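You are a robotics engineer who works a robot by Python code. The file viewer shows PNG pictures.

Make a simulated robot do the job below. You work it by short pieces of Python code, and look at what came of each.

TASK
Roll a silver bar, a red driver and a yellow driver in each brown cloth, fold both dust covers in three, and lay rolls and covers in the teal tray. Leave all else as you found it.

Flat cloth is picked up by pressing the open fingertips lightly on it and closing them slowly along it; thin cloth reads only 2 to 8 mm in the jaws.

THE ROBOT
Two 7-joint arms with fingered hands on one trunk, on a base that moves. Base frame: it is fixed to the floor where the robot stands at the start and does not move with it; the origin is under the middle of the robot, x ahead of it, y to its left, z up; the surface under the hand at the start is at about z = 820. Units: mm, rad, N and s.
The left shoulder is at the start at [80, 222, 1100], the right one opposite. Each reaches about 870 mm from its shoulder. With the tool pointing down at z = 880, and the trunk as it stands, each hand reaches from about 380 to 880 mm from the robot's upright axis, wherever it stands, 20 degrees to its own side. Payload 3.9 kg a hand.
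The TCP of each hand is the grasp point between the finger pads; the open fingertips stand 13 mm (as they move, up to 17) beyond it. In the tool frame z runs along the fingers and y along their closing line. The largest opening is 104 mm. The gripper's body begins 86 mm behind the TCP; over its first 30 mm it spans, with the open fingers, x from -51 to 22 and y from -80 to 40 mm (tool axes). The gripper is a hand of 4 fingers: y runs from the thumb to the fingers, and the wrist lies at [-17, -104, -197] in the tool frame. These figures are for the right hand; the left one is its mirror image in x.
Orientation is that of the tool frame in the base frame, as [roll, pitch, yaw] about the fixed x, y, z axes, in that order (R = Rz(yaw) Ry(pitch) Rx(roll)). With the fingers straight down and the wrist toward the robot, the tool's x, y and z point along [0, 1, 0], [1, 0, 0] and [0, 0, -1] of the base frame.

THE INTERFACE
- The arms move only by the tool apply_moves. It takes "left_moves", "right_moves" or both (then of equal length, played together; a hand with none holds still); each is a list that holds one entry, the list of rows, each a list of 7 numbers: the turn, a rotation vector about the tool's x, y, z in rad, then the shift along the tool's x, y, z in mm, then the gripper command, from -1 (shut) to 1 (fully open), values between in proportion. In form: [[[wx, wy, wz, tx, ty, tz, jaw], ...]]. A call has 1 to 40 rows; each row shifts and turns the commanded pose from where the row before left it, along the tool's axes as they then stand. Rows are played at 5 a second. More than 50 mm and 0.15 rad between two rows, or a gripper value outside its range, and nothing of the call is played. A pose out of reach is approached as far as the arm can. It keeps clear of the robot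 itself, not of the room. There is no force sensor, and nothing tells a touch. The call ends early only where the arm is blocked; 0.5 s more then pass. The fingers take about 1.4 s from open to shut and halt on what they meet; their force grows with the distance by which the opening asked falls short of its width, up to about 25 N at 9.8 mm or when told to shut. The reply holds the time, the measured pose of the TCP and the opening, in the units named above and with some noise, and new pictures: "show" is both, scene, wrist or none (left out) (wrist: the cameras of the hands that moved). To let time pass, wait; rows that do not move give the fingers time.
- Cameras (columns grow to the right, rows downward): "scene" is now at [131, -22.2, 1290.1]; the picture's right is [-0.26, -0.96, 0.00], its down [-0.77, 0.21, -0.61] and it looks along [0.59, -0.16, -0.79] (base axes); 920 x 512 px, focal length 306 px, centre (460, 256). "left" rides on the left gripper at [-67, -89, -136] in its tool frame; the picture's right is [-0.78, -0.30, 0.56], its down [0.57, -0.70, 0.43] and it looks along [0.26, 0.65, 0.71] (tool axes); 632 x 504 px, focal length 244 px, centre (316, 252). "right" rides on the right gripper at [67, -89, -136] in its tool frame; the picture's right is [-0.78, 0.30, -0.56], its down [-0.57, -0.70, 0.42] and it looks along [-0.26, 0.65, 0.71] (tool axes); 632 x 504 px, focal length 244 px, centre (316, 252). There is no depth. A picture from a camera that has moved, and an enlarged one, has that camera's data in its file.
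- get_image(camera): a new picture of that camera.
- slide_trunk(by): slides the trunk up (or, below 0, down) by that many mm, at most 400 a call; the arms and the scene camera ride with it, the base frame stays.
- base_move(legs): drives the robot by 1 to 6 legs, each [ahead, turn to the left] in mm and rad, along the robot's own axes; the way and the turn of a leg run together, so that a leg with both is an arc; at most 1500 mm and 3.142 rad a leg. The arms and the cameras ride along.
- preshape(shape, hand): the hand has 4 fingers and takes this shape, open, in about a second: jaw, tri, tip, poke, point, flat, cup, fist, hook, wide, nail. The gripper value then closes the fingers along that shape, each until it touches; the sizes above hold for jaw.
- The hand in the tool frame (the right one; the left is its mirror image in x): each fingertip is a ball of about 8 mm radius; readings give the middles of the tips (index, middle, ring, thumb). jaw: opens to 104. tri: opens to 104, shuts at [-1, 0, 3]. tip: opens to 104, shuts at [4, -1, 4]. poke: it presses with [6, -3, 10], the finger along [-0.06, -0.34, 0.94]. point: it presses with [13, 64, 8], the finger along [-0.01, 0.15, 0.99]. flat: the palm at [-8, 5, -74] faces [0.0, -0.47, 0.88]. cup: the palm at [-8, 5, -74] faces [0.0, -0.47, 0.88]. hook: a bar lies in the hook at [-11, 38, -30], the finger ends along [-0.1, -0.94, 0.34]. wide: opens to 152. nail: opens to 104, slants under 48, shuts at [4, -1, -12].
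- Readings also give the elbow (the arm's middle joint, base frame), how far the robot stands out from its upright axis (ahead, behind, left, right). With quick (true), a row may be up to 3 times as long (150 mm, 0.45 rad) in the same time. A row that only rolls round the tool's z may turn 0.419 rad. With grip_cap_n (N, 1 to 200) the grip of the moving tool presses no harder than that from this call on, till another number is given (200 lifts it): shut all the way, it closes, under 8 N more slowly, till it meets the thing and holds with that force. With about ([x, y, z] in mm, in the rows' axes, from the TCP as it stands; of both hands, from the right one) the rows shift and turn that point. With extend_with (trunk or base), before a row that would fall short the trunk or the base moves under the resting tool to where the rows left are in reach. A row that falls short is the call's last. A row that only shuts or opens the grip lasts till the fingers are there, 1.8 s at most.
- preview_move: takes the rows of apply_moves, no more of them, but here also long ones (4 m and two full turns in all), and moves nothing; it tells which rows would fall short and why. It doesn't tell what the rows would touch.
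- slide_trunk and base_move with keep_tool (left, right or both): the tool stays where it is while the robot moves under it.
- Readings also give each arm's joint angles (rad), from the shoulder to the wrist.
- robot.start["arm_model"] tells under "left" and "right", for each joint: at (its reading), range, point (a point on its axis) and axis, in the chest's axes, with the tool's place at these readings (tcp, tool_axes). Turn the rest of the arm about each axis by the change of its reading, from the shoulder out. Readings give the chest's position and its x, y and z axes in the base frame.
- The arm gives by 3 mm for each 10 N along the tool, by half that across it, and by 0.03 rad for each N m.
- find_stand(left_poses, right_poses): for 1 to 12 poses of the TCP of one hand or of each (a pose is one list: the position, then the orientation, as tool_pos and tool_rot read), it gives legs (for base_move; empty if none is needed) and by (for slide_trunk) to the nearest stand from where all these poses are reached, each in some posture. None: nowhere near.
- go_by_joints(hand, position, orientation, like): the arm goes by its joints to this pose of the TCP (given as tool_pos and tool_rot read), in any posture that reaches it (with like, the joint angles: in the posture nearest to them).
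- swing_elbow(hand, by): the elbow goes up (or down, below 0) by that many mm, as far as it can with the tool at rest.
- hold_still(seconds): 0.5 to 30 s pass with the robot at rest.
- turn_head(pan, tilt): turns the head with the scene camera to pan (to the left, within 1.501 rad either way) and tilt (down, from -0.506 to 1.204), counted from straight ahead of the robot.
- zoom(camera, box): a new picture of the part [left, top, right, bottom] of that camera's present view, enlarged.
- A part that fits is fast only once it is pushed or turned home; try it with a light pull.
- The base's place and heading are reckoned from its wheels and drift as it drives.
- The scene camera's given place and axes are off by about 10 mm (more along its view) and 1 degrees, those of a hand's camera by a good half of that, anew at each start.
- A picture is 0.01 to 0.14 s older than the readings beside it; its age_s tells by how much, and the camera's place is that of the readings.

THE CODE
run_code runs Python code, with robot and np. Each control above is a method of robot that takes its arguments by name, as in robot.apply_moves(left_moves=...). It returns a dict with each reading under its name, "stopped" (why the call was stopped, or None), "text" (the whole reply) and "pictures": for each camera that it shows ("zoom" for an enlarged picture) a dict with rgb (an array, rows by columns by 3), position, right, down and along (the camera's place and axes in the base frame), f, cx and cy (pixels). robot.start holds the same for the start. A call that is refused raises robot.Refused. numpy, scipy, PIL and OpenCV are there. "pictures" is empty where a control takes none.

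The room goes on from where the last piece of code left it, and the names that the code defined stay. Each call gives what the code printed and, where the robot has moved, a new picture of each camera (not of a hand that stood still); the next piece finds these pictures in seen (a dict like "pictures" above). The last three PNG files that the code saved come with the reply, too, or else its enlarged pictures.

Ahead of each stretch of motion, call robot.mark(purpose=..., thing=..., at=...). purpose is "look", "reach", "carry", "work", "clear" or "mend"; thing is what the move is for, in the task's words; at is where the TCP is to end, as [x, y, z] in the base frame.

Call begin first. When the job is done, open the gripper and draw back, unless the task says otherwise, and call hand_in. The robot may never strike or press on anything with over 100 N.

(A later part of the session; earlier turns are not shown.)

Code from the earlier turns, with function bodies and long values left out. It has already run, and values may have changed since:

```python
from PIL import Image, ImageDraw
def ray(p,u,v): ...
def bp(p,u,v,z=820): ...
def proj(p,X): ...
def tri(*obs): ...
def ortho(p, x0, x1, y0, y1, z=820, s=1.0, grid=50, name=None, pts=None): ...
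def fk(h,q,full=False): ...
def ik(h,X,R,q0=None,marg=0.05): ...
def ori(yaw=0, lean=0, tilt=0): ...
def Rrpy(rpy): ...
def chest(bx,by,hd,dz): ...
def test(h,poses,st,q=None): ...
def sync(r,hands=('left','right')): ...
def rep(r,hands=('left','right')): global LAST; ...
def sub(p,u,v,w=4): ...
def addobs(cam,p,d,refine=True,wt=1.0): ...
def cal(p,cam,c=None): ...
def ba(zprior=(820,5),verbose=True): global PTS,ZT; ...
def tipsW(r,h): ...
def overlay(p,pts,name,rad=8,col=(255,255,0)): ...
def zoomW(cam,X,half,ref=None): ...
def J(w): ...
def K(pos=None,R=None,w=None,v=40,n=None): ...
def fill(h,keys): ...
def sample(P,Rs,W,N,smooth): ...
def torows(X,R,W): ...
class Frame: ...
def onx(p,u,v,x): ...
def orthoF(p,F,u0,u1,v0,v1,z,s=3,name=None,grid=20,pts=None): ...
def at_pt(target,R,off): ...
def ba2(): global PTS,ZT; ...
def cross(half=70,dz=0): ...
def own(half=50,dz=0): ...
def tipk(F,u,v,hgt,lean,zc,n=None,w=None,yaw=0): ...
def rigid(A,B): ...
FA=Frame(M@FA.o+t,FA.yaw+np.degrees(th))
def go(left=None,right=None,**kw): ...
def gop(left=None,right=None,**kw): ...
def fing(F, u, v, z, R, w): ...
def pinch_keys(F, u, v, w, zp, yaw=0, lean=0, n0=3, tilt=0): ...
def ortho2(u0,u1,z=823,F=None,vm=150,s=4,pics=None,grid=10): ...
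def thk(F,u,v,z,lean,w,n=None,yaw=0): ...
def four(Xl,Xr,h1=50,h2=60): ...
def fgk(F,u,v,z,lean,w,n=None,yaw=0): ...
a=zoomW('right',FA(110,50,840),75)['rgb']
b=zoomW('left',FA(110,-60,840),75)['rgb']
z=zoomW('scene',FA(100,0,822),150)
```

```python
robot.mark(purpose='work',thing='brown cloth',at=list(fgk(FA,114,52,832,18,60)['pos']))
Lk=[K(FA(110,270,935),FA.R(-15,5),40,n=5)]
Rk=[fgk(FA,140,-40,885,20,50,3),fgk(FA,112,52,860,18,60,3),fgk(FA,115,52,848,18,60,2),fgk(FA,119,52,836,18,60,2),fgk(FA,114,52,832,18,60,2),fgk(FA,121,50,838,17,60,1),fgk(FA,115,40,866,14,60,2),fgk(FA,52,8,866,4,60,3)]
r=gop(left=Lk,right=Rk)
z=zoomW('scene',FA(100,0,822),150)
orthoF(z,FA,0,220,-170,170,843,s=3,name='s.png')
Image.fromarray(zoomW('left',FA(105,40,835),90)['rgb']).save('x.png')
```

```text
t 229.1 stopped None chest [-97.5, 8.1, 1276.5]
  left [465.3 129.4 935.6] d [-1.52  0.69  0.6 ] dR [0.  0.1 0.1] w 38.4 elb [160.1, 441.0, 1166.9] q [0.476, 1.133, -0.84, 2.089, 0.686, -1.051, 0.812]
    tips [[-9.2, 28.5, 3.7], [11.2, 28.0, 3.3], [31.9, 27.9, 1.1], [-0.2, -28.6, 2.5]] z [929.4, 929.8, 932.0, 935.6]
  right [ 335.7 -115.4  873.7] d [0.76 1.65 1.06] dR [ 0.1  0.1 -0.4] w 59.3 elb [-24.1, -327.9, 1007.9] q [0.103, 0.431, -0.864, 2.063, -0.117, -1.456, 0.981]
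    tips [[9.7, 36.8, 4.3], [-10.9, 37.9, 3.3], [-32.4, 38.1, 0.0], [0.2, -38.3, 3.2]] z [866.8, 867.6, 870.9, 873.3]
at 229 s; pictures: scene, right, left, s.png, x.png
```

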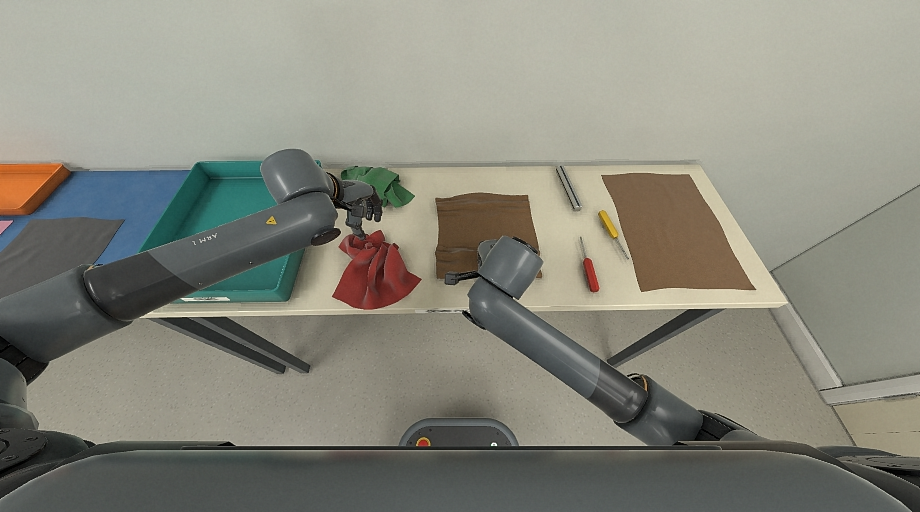

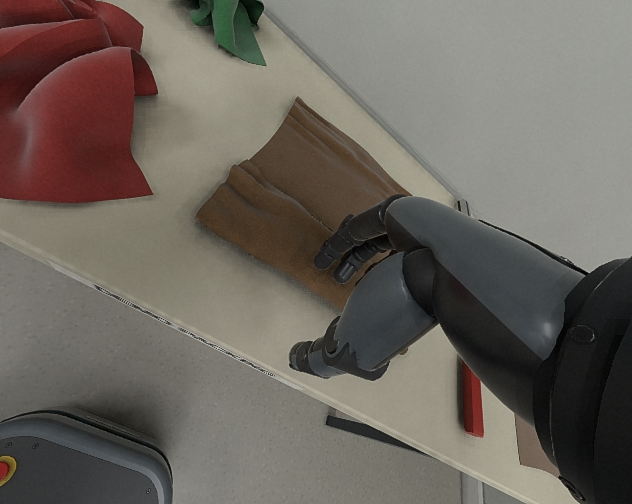

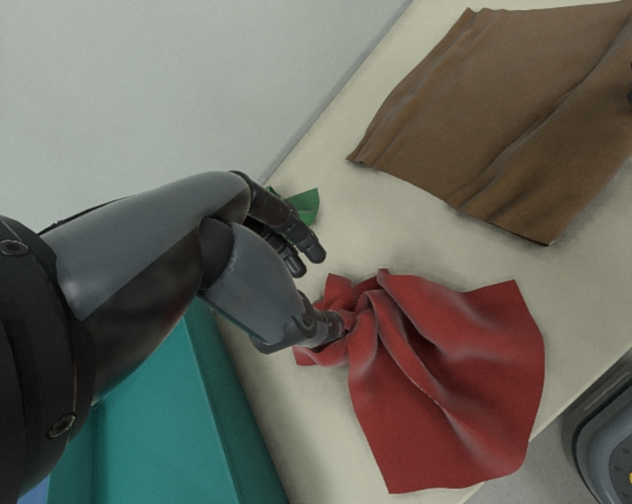

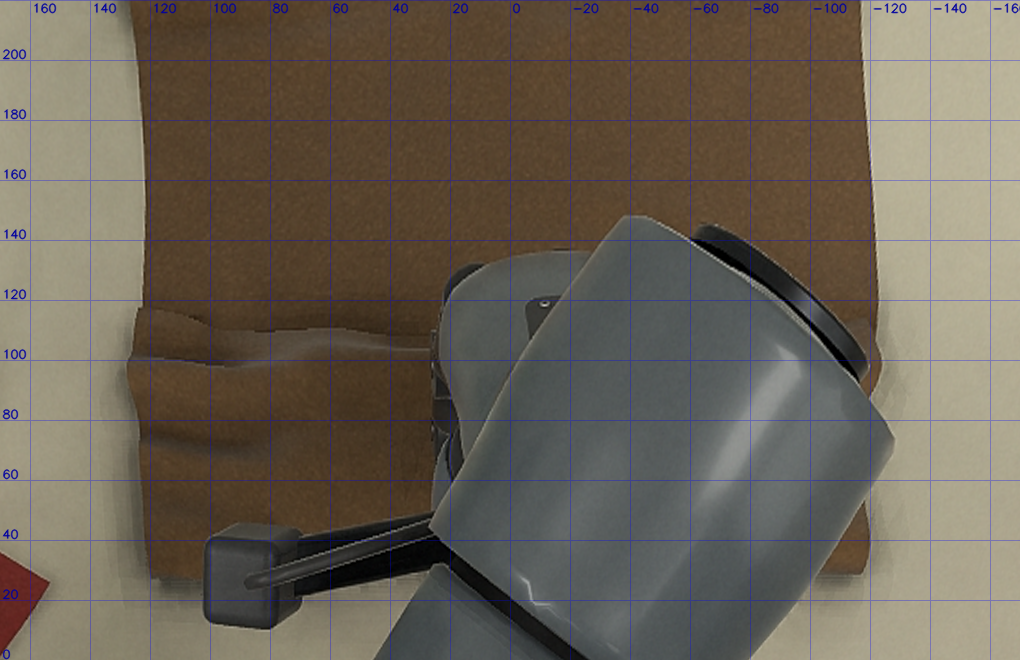

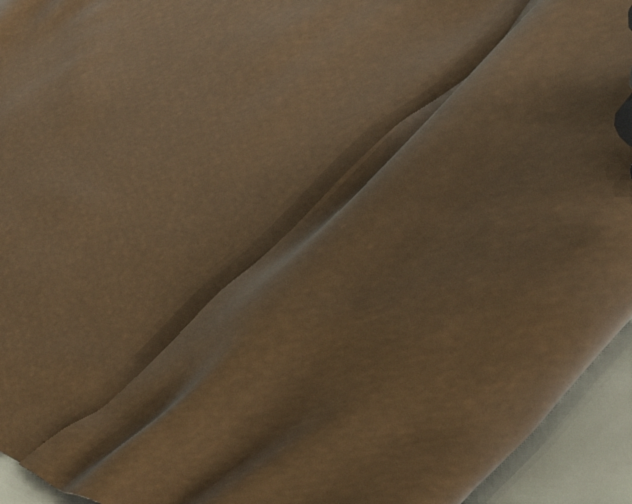

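```python
robot.mark(purpose='work',thing='brown cloth',at=list(fgk(FA,102,8,848,4,60)['pos']))
r=gop(right=[fgk(FA,51,8,848,4,60,3),fgk(FA,102,8,848,4,60,7)],smooth=False)
z=zoomW('scene',FA(130,0,822),150)
orthoF(z,FA,20,240,-170,170,843,s=3,name='s.png')
Image.fromarray(zoomW('left',FA(115,20,835),120)['rgb']).resize((1264,1008),Image.LANCZOS).save('x.png')
```

```text
t 231.6 stopped None chest [-97.5, 8.2, 1277.4]
  right [ 385.  -122.7  855.9] d [0.57 1.45 1.26] dR [ 0.1 -0.  -0.2] w 59.3 elb [9.9, -322.9, 1013.0] q [0.208, 0.4, -0.829, 1.885, -0.045, -1.367, 0.967]
    tips [[9.7, 36.8, 4.3], [-10.9, 37.9, 3.3], [-32.4, 38.1, 0.0], [0.2, -38.3, 3.2]] z [849.1, 850.0, 853.2, 855.4]
at 232 s; pictures: scene, right, s.png, x.png
```

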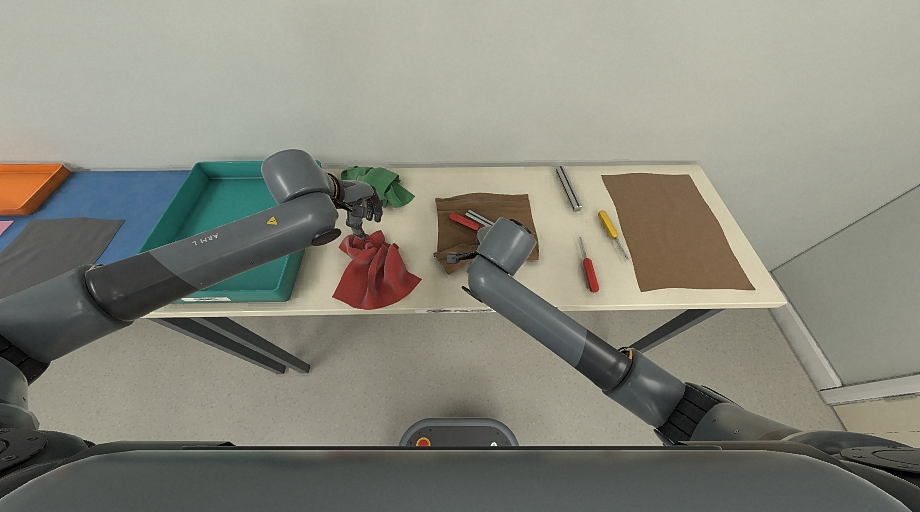

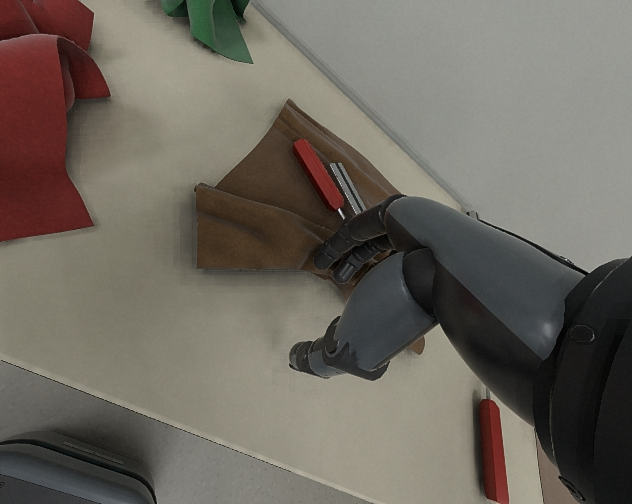

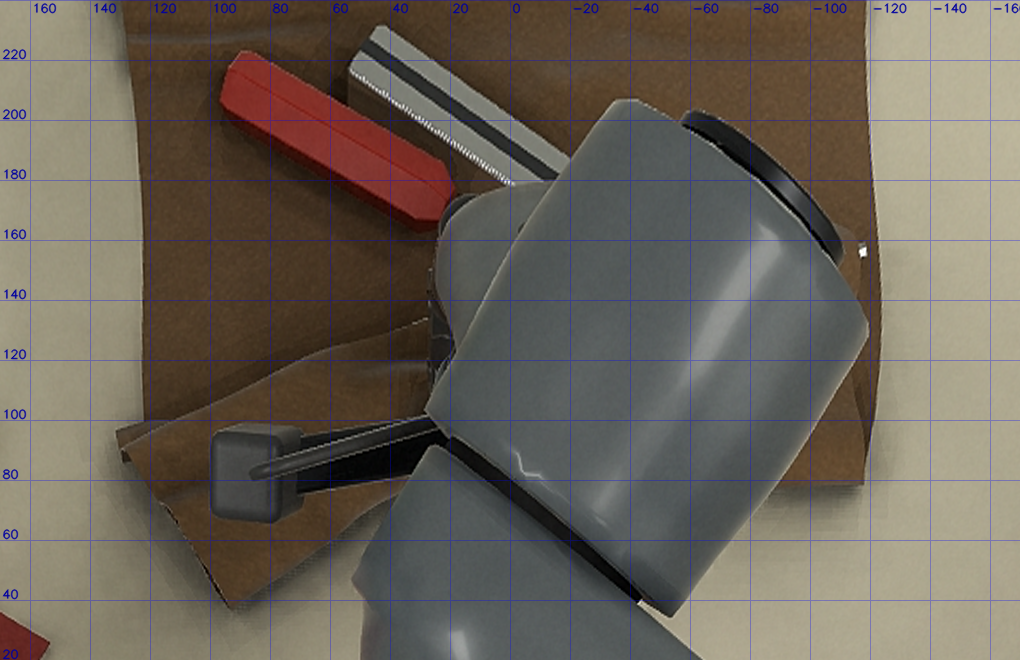

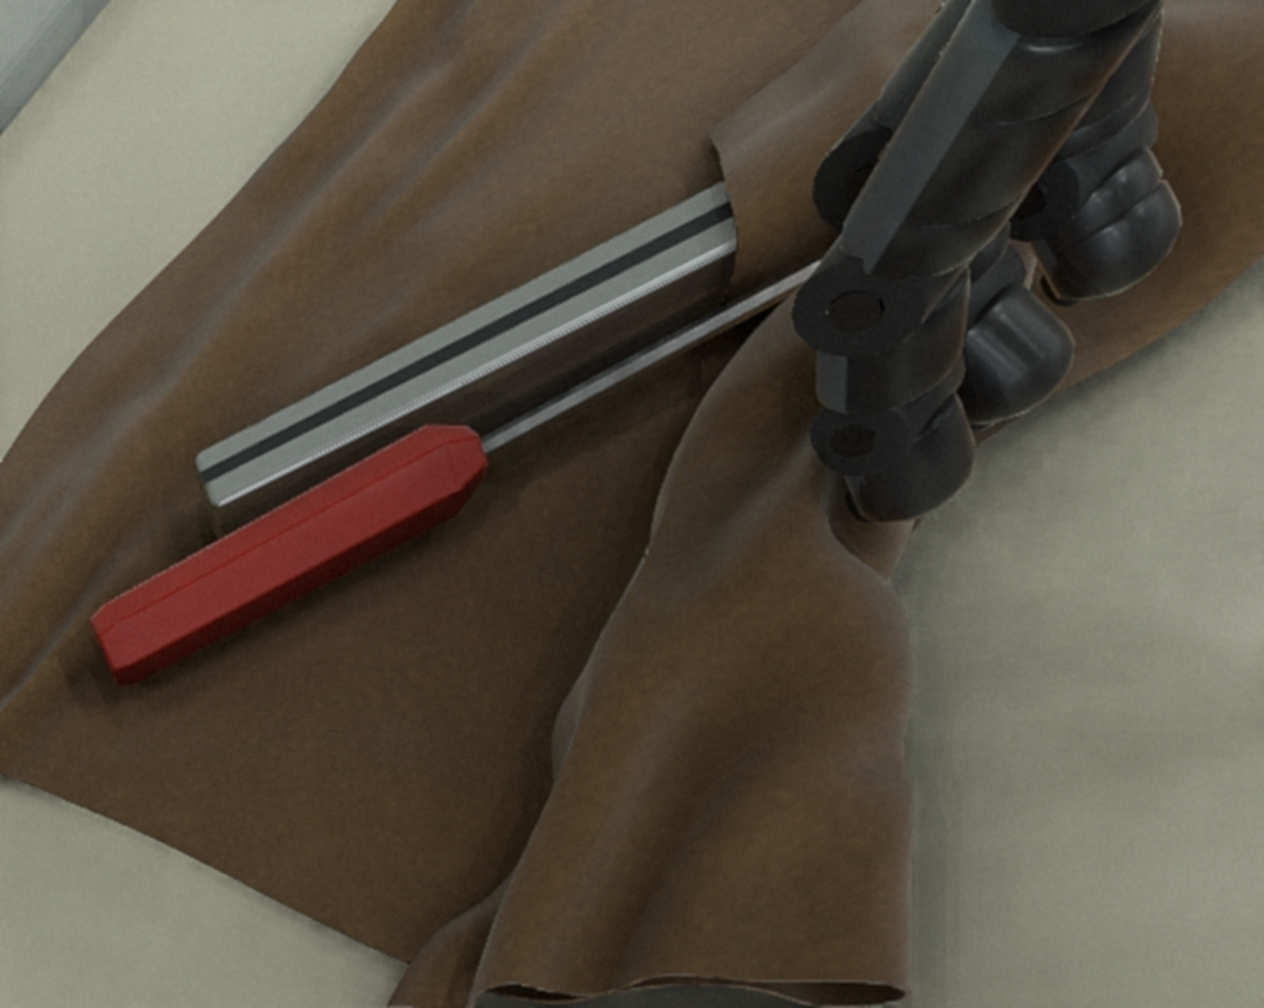

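```python
robot.mark(purpose='mend',thing='brown cloth',at=list(FA(40,-170,925)))
r=gop(right=[fgk(FA,100,6,880,4,60,2),K(FA(40,-170,925),FA.R(10,-10),50,n=5)])
z=zoomW('scene',FA(170,0,822),200)
orthoF(z,FA,0,340,-170,170,832,s=3,name='s.png')
Image.fromarray(zoomW('left',FA(140,0,835),130)['rgb']).resize((1264,1008),Image.LANCZOS).save('x.png')
```

```text
t 234.3 stopped None chest [-97.7, 8.1, 1276.4]
  right [ 335.  -295.7  925.7] d [-0.02  1.18  0.7 ] dR [-0.  -0.2 -0. ] w 50.1 elb [-130.1, -435.1, 1090.2] q [-0.25, 0.906, -0.389, 2.299, 0.178, -0.895, 0.698]
    tips [[10.3, 32.3, 3.6], [-11.5, 33.0, 4.2], [-32.5, 33.0, 0.0], [-0.2, -32.5, 3.4]] z [927.9, 927.4, 931.6, 916.6]
at 234 s; pictures: scene, right, s.png, x.png
```

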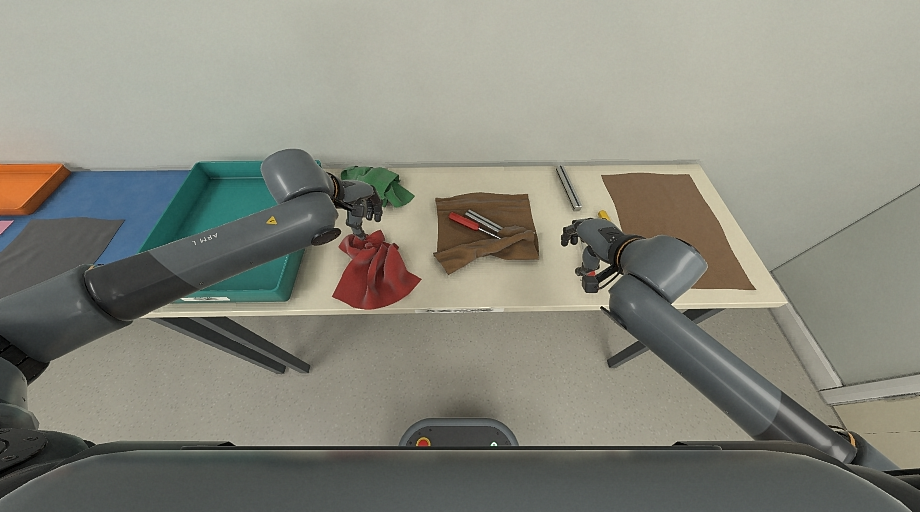

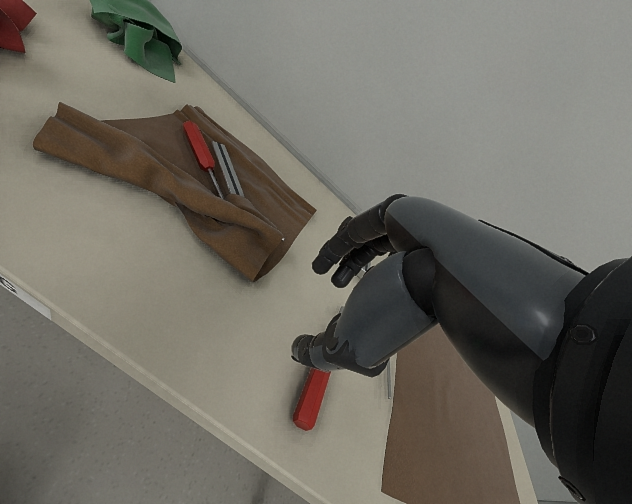

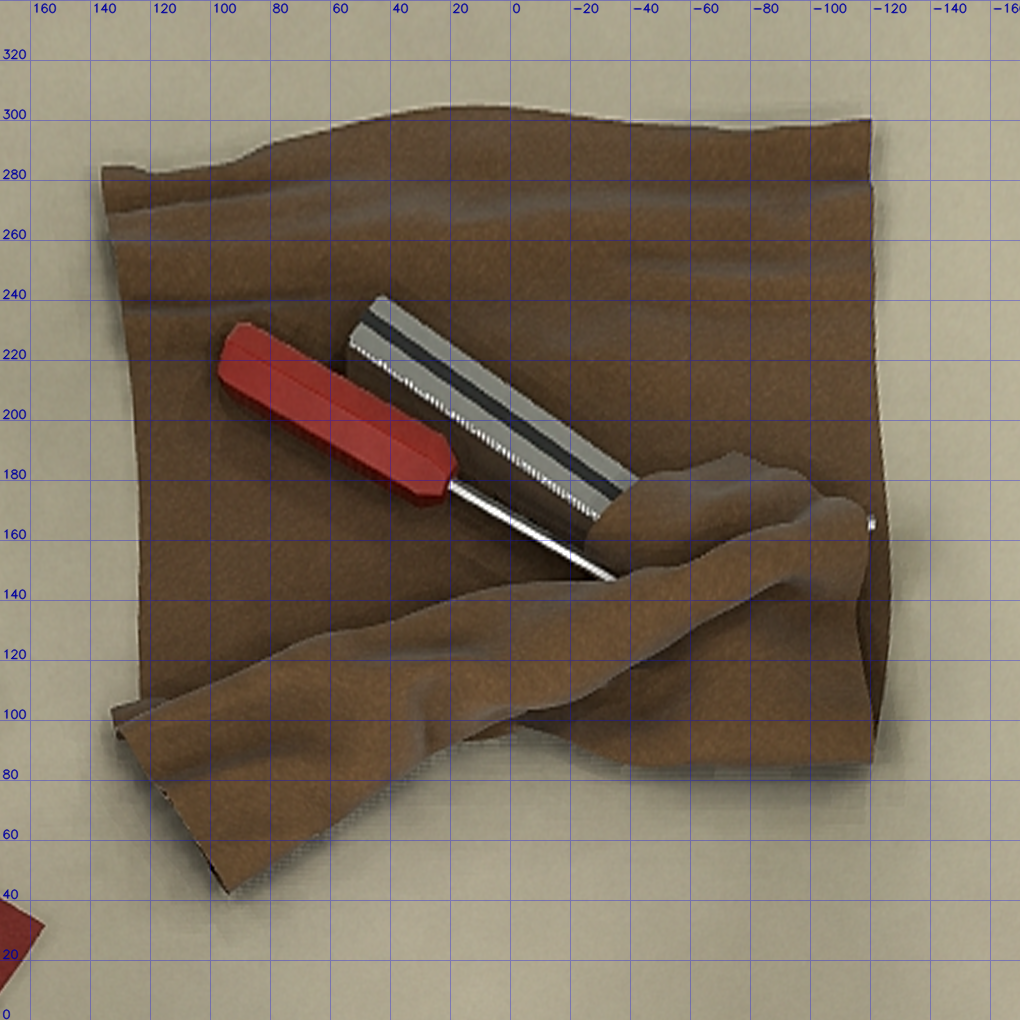

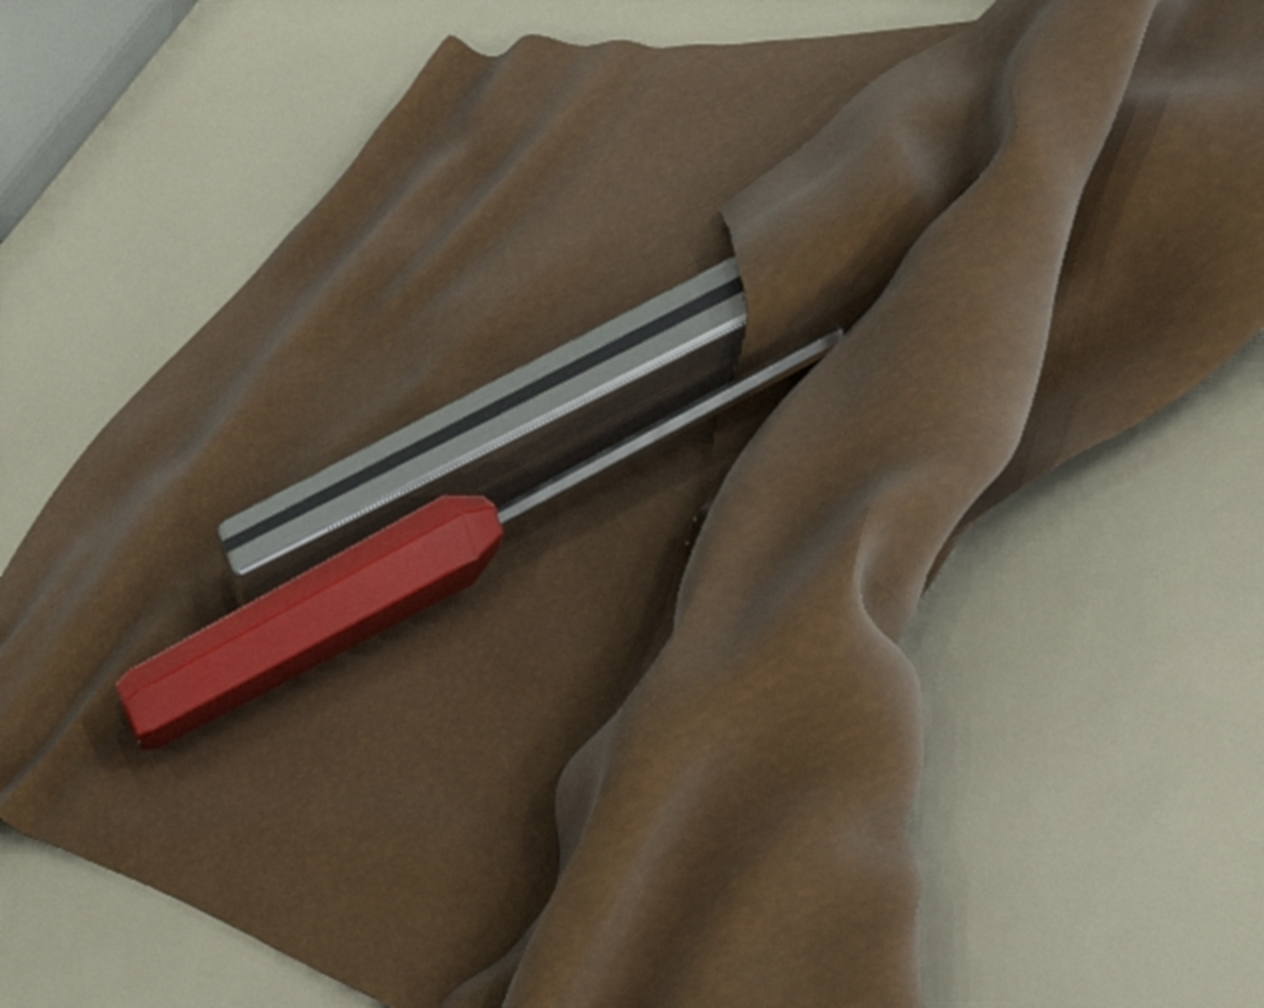

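```python
a=zoomW('right',FA(150,-85,835),65)['rgb'];b=zoomW('right',FA(90,80,830),65)['rgb']
c=zoomW('left',FA(95,95,830),55)['rgb'];d=zoomW('left',FA(160,-65,835),60)['rgb']
Image.fromarray(np.vstack([np.hstack([b,a]),np.hstack([c,d])])).save('x.png')
e=zoomW('scene',FA(140,-70,830),65)['rgb'];f=zoomW('scene',FA(100,70,830),65)['rgb']
Image.fromarray(np.vstack([f,e])).save('s.png')
```

```text
at 234 s; pictures: x.png, s.png
```

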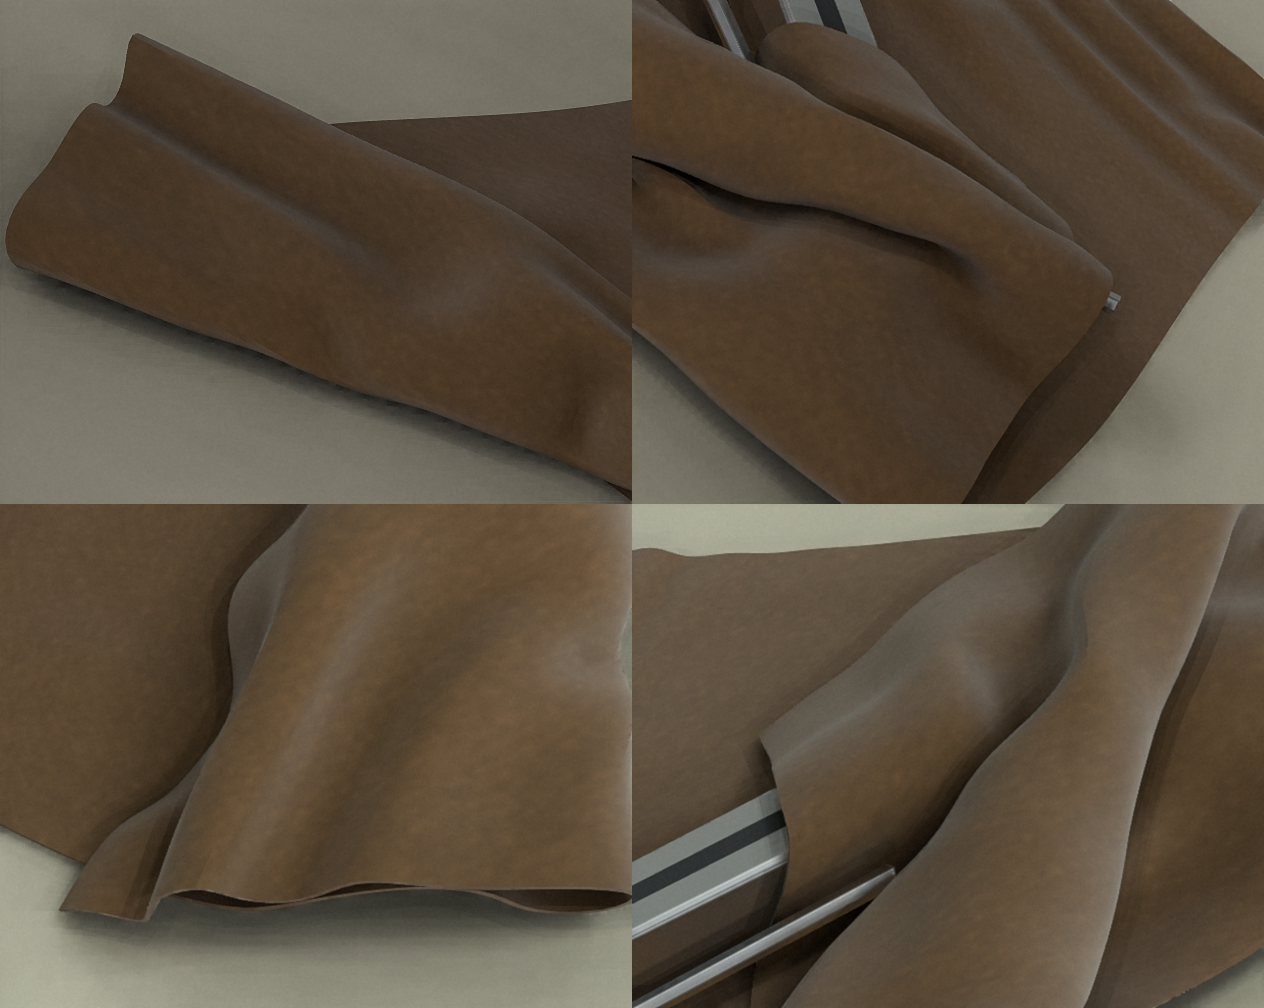

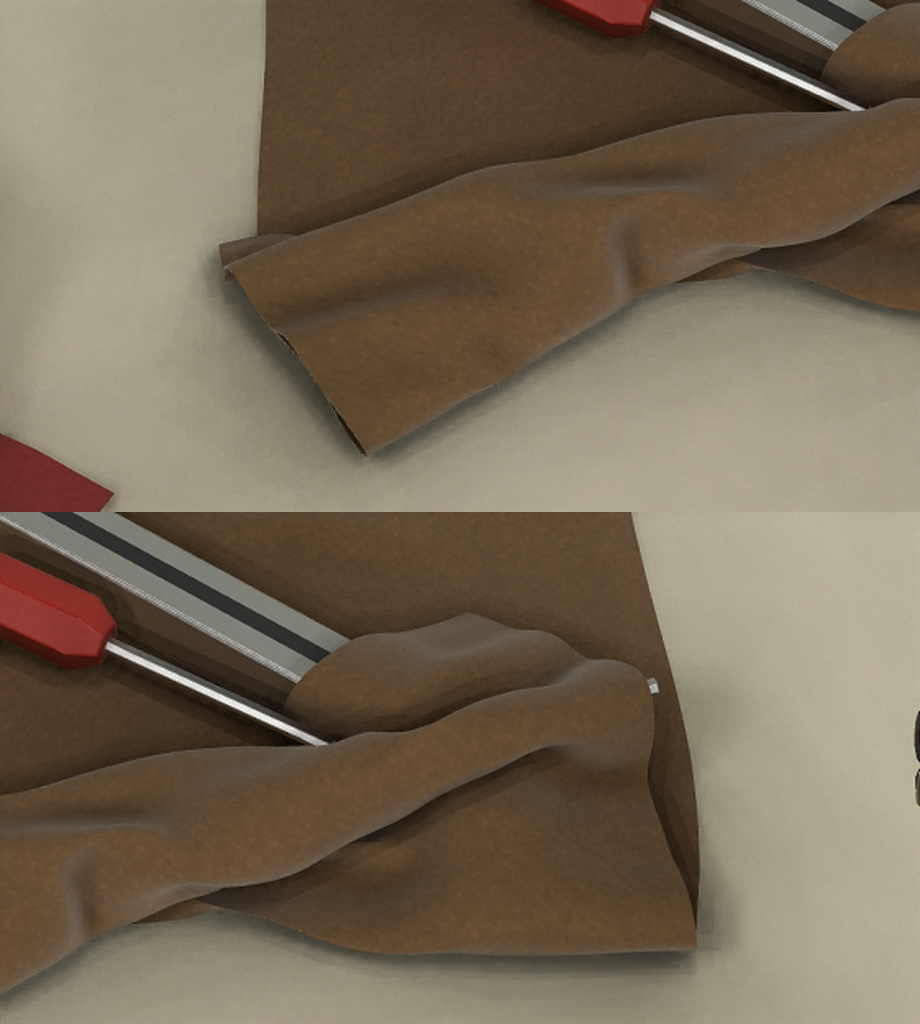

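```python
zl=zoomW('left',FA(95,95,830),55);zr=zoomW('right',FA(90,80,830),65);zs=zoomW('scene',FA(100,70,830),65)
def T(*a):
    x=tri(*a);x=x[0] if isinstance(x,tuple) else x
    return FA.inv(x).round(1)
print('corner',T((zl,62,406),(zs,220,245)))
print('crest end',T((zl,168,390),(zs,226,270),(zr,135,35)))
print('fold end',T((zl,632,398),(zs,367,457),(zr,15,262)))
print('bump',T((zl,272,85),(zs,490,168),(zr,520,210)))
print('handle end',T((zl,610,150),(zs,625,275),(zr,560,400)))
orthoF(zl,FA,30,160,20,150,835,s=5,name='/tmp/a.png',grid=10);orthoF(zs,FA,30,160,20,150,835,s=5,name='/tmp/c.png',grid=10)
Image.fromarray(np.hstack([np.array(Image.open(f).convert('RGB')) for f in('/tmp/a.png','/tmp/c.png')])).save('o.png')
print(FA.inv(zl['position']))
```

```text
corner [114.6 134.3 816. ]
crest end [ 94.4 130.7 837.5]
fold end [ 47.8  94.  823.6]
bump [122.1  69.2 840.6]
handle end [ 94.2  37.  820.9]
[  11.98  231.35 1080.33]
at 234 s; pictures: a.png, c.png, o.png
```

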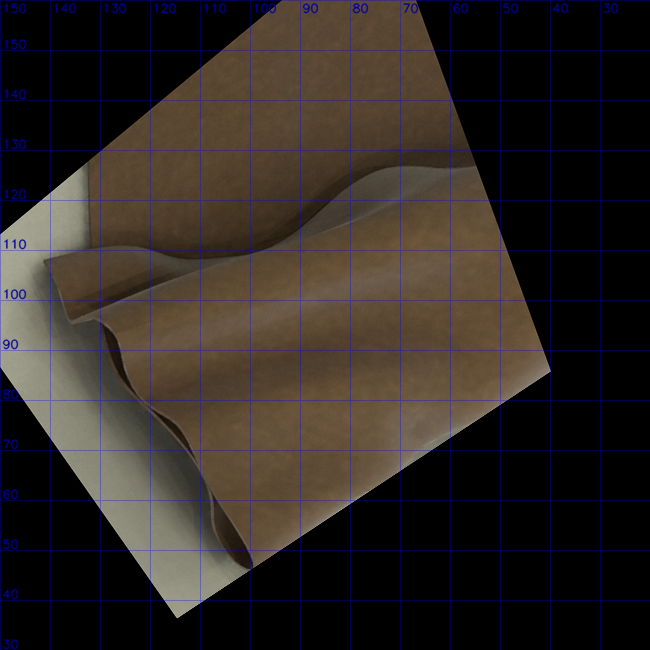

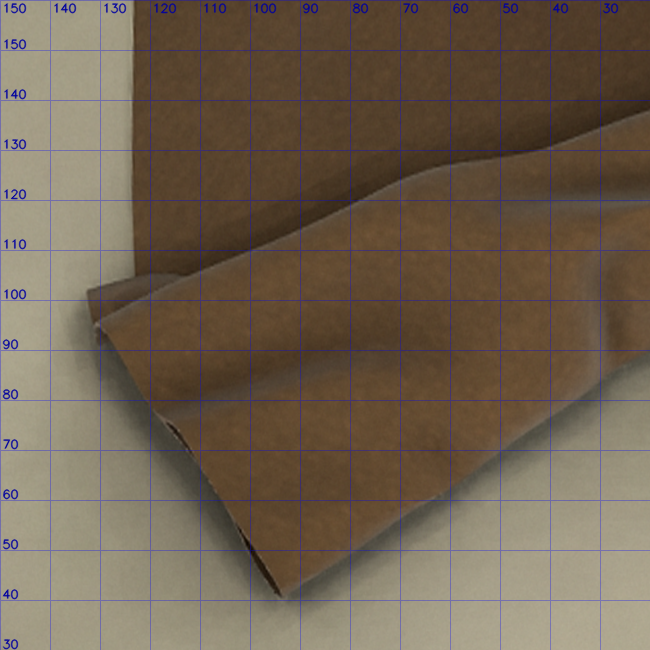

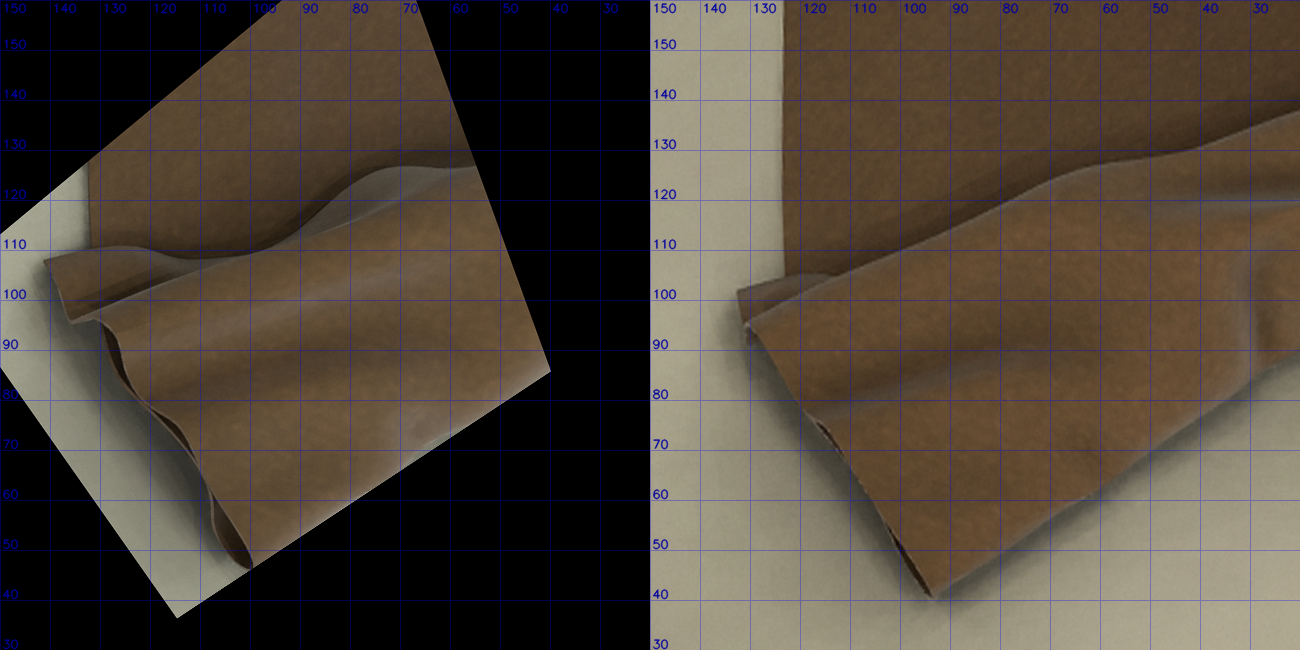

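```python
robot.mark(purpose='mend',thing='brown cloth',at=list(FA(102,70,836)))
Lk=[fgk(FA,135,150,895,8,38,3,yaw=0),fgk(FA,142,80,860,10,36,3,yaw=15),fgk(FA,142,80,829,10,36,3,yaw=15),fgk(FA,122,75,829.5,9,18,4,yaw=15),fgk(FA,107,71,833,8,2,3,yaw=15),K(w=0,n=1)]
r=gop(left=Lk,grip_cap_n=15)
r=go(left=[K(FA(85,75,872),FA.R(10,0),n=4)])
z=zoomW('scene',FA(170,0,822),200)
orthoF(z,FA,0,340,-170,170,832,s=2.5,name='s.png')
a=zoomW('left',FA(90,60,850),90)['rgb'];b=zoomW('right',FA(100,40,845),110)['rgb']
Image.fromarray(np.hstack([a,b])).save('x.png')
```

```text
t 238.9 stopped None chest [-97.5, 7.9, 1277.2]
  left [426.2 -68.6 837.3] d [-1.08  0.24 -0.91] dR [ 0.1  0.  -0.1] w 6.9 elb [205.0, 256.1, 1065.1] q [0.637, 0.394, -1.162, 1.616, 0.227, -1.459, 1.527]
    tips [[-7.6, 9.8, 2.8], [10.7, 7.8, 2.8], [30.4, 4.9, 0.9], [0.4, -3.9, -0.2]] z [833.1, 833.5, 835.8, 838.0]
t 240.3 stopped None chest [-97.4, 7.6, 1276.0]
  left [413.2 -60.4 871.3] d [-1.17  0.36 -0.7 ] dR [ 0.  -0.1 -0.2] w 6.9 elb [202.9, 285.1, 1070.0] q [0.621, 0.497, -1.216, 1.808, 0.094, -1.485, 1.541]
    tips [[-7.6, 9.8, 2.8], [10.7, 7.8, 2.8], [30.4, 4.9, 0.9], [0.4, -3.9, -0.2]] z [868.5, 868.5, 870.4, 871.5]
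at 241 s; pictures: scene, left, s.png, x.png
```

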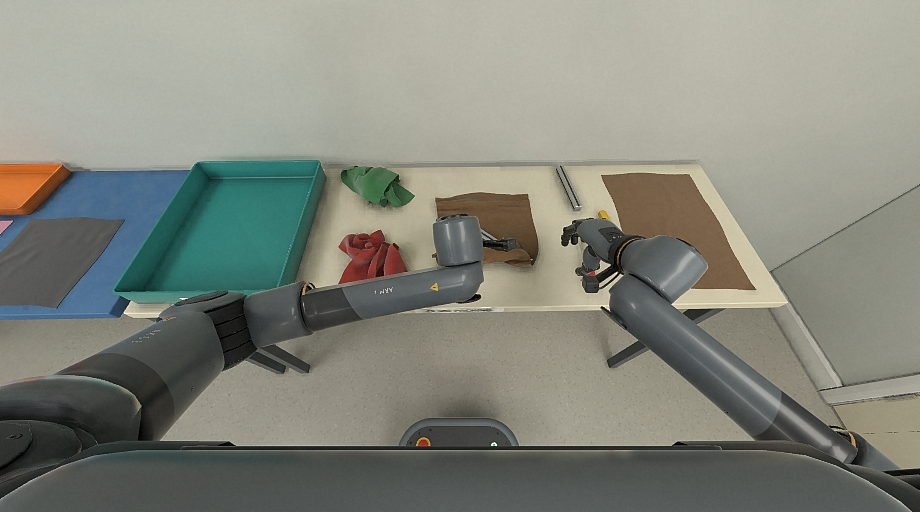

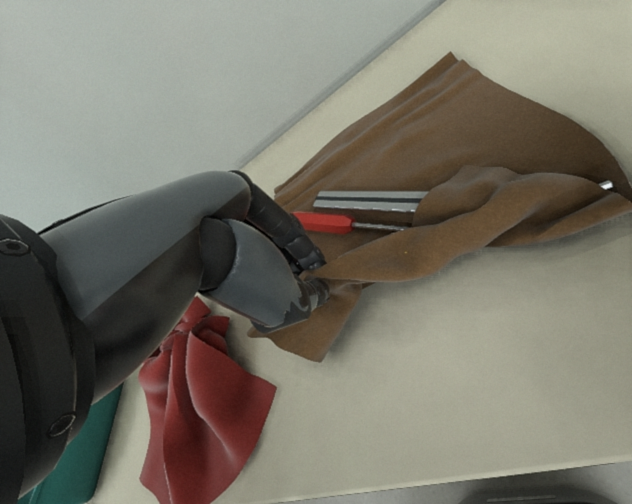

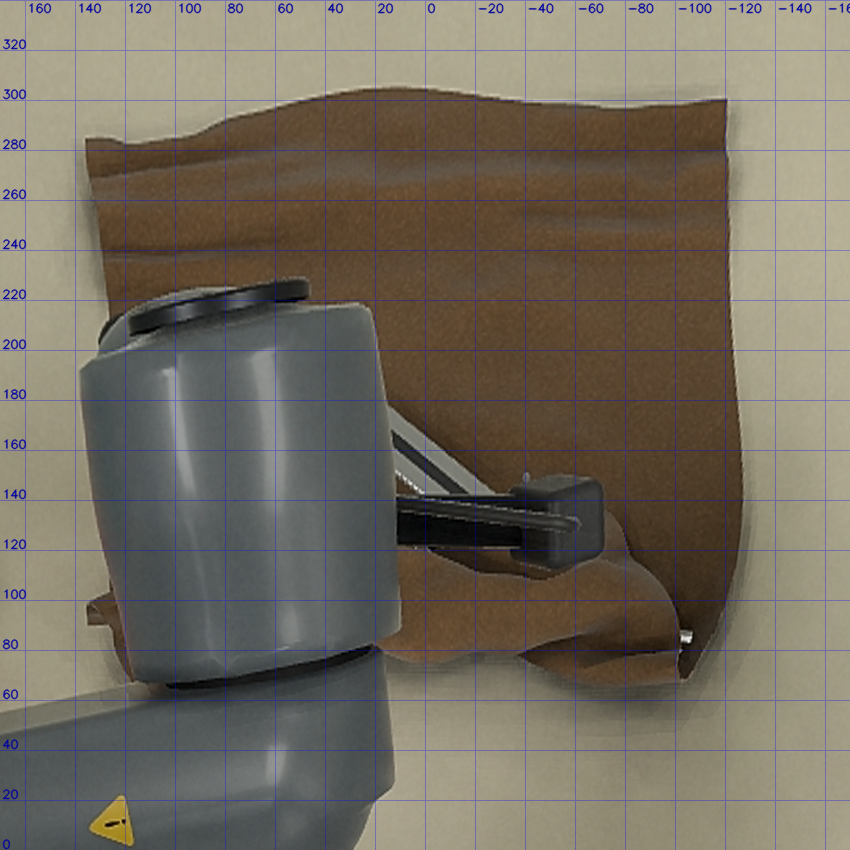

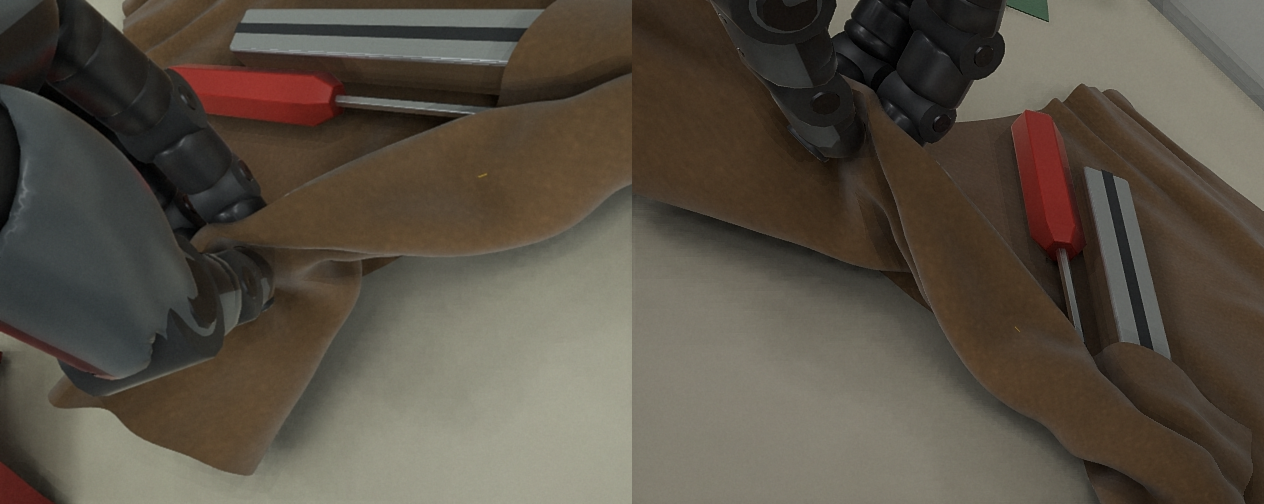

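```python
robot.mark(purpose='mend',thing='brown cloth',at=list(FA(5,80,868)))
r=gop(left=[K(FA(45,76,884),FA.R(3,-4),n=4),K(FA(0,78,872),FA.R(0,-10),n=5)])
z=zoomW('scene',FA(150,0,822),200)
orthoF(z,FA,-50,320,-170,170,832,s=2.5,name='s.png')
a=zoomW('left',FA(60,20,850),120)['rgb'];b=zoomW('right',FA(70,0,845),120)['rgb']
Image.fromarray(np.hstack([a,b])).save('x.png')
```

```text
t 243.3 stopped None chest [-97.9, 8.3, 1277.1]
  left [329.5 -45.2 871.9] d [-1.16  0.52 -0.1 ] dR [ 0.2  0.1 -0. ] w 6.9 elb [168.1, 335.0, 1063.6] q [0.487, 0.641, -1.408, 2.051, -0.258, -1.457, 1.606]
    tips [[-7.6, 9.8, 2.8], [10.7, 7.8, 2.8], [30.4, 4.9, 0.9], [0.4, -3.9, -0.2]] z [870.8, 870.5, 871.9, 871.4]
at 244 s; pictures: scene, left, s.png, x.png
```

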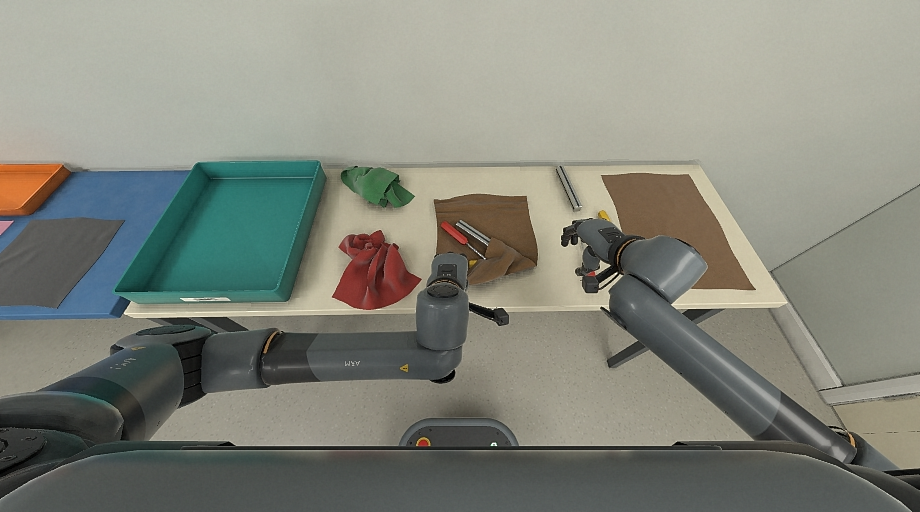

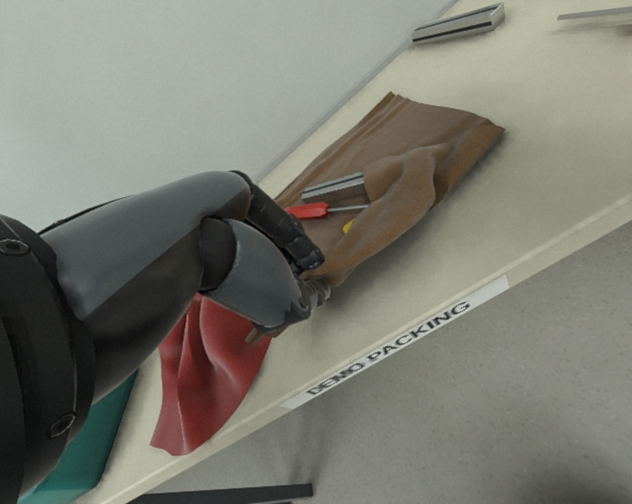

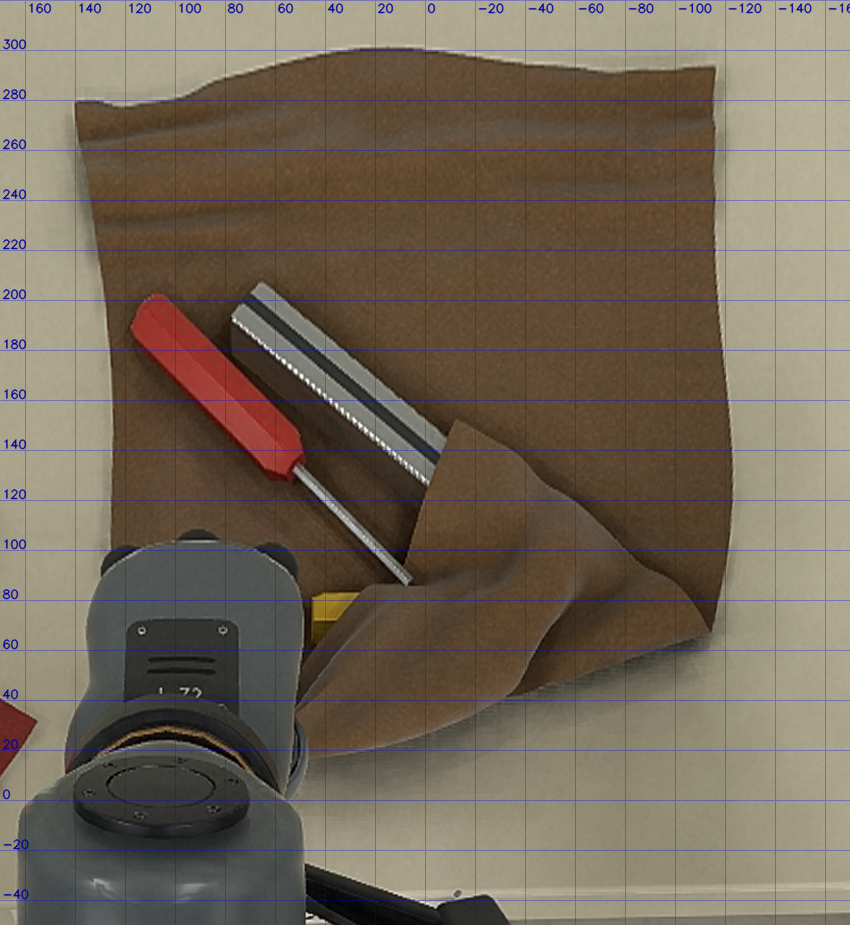

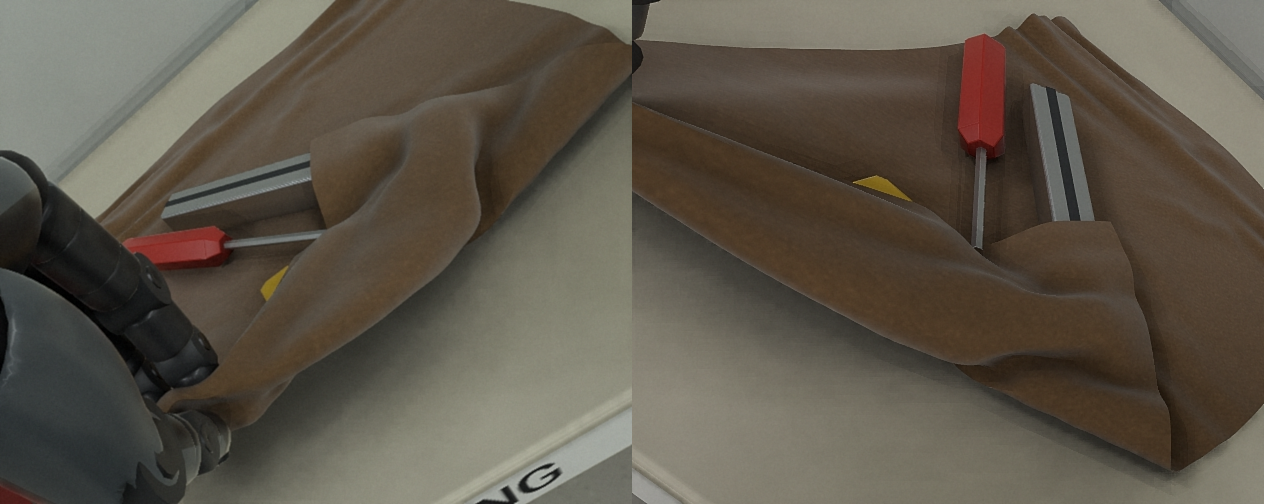

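```python
zs=zoomW('scene',FA(100,-50,830),90);zr=zoomW('right',FA(100,-50,835),90);zl=zoomW('left',FA(100,-50,835),110)
def multi(ps,F,u0,u1,v0,v1,zz,s=3,grid=10,name='o.png'):
    rows=[]
    for z_ in zz:
        r_=[]
        for p in ps:
            orthoF(p,F,u0,u1,v0,v1,z_,s=s,name='/tmp/a.jpg',grid=grid);r_.append(np.array(Image.open('/tmp/a.jpg').convert('RGB')))
        rows.append(np.hstack(r_))
    Image.fromarray(np.vstack(rows)).save(name)
multi([zs,zr],FA,30,170,-140,30,[830,845],s=3.5)
print(FA.inv(zr['position']),FA.inv(zs['position']))
```

```text
[ -83.99 -120.76 1046.97] [-302.52   67.12 1456.38]
at 244 s; pictures: o.png
```

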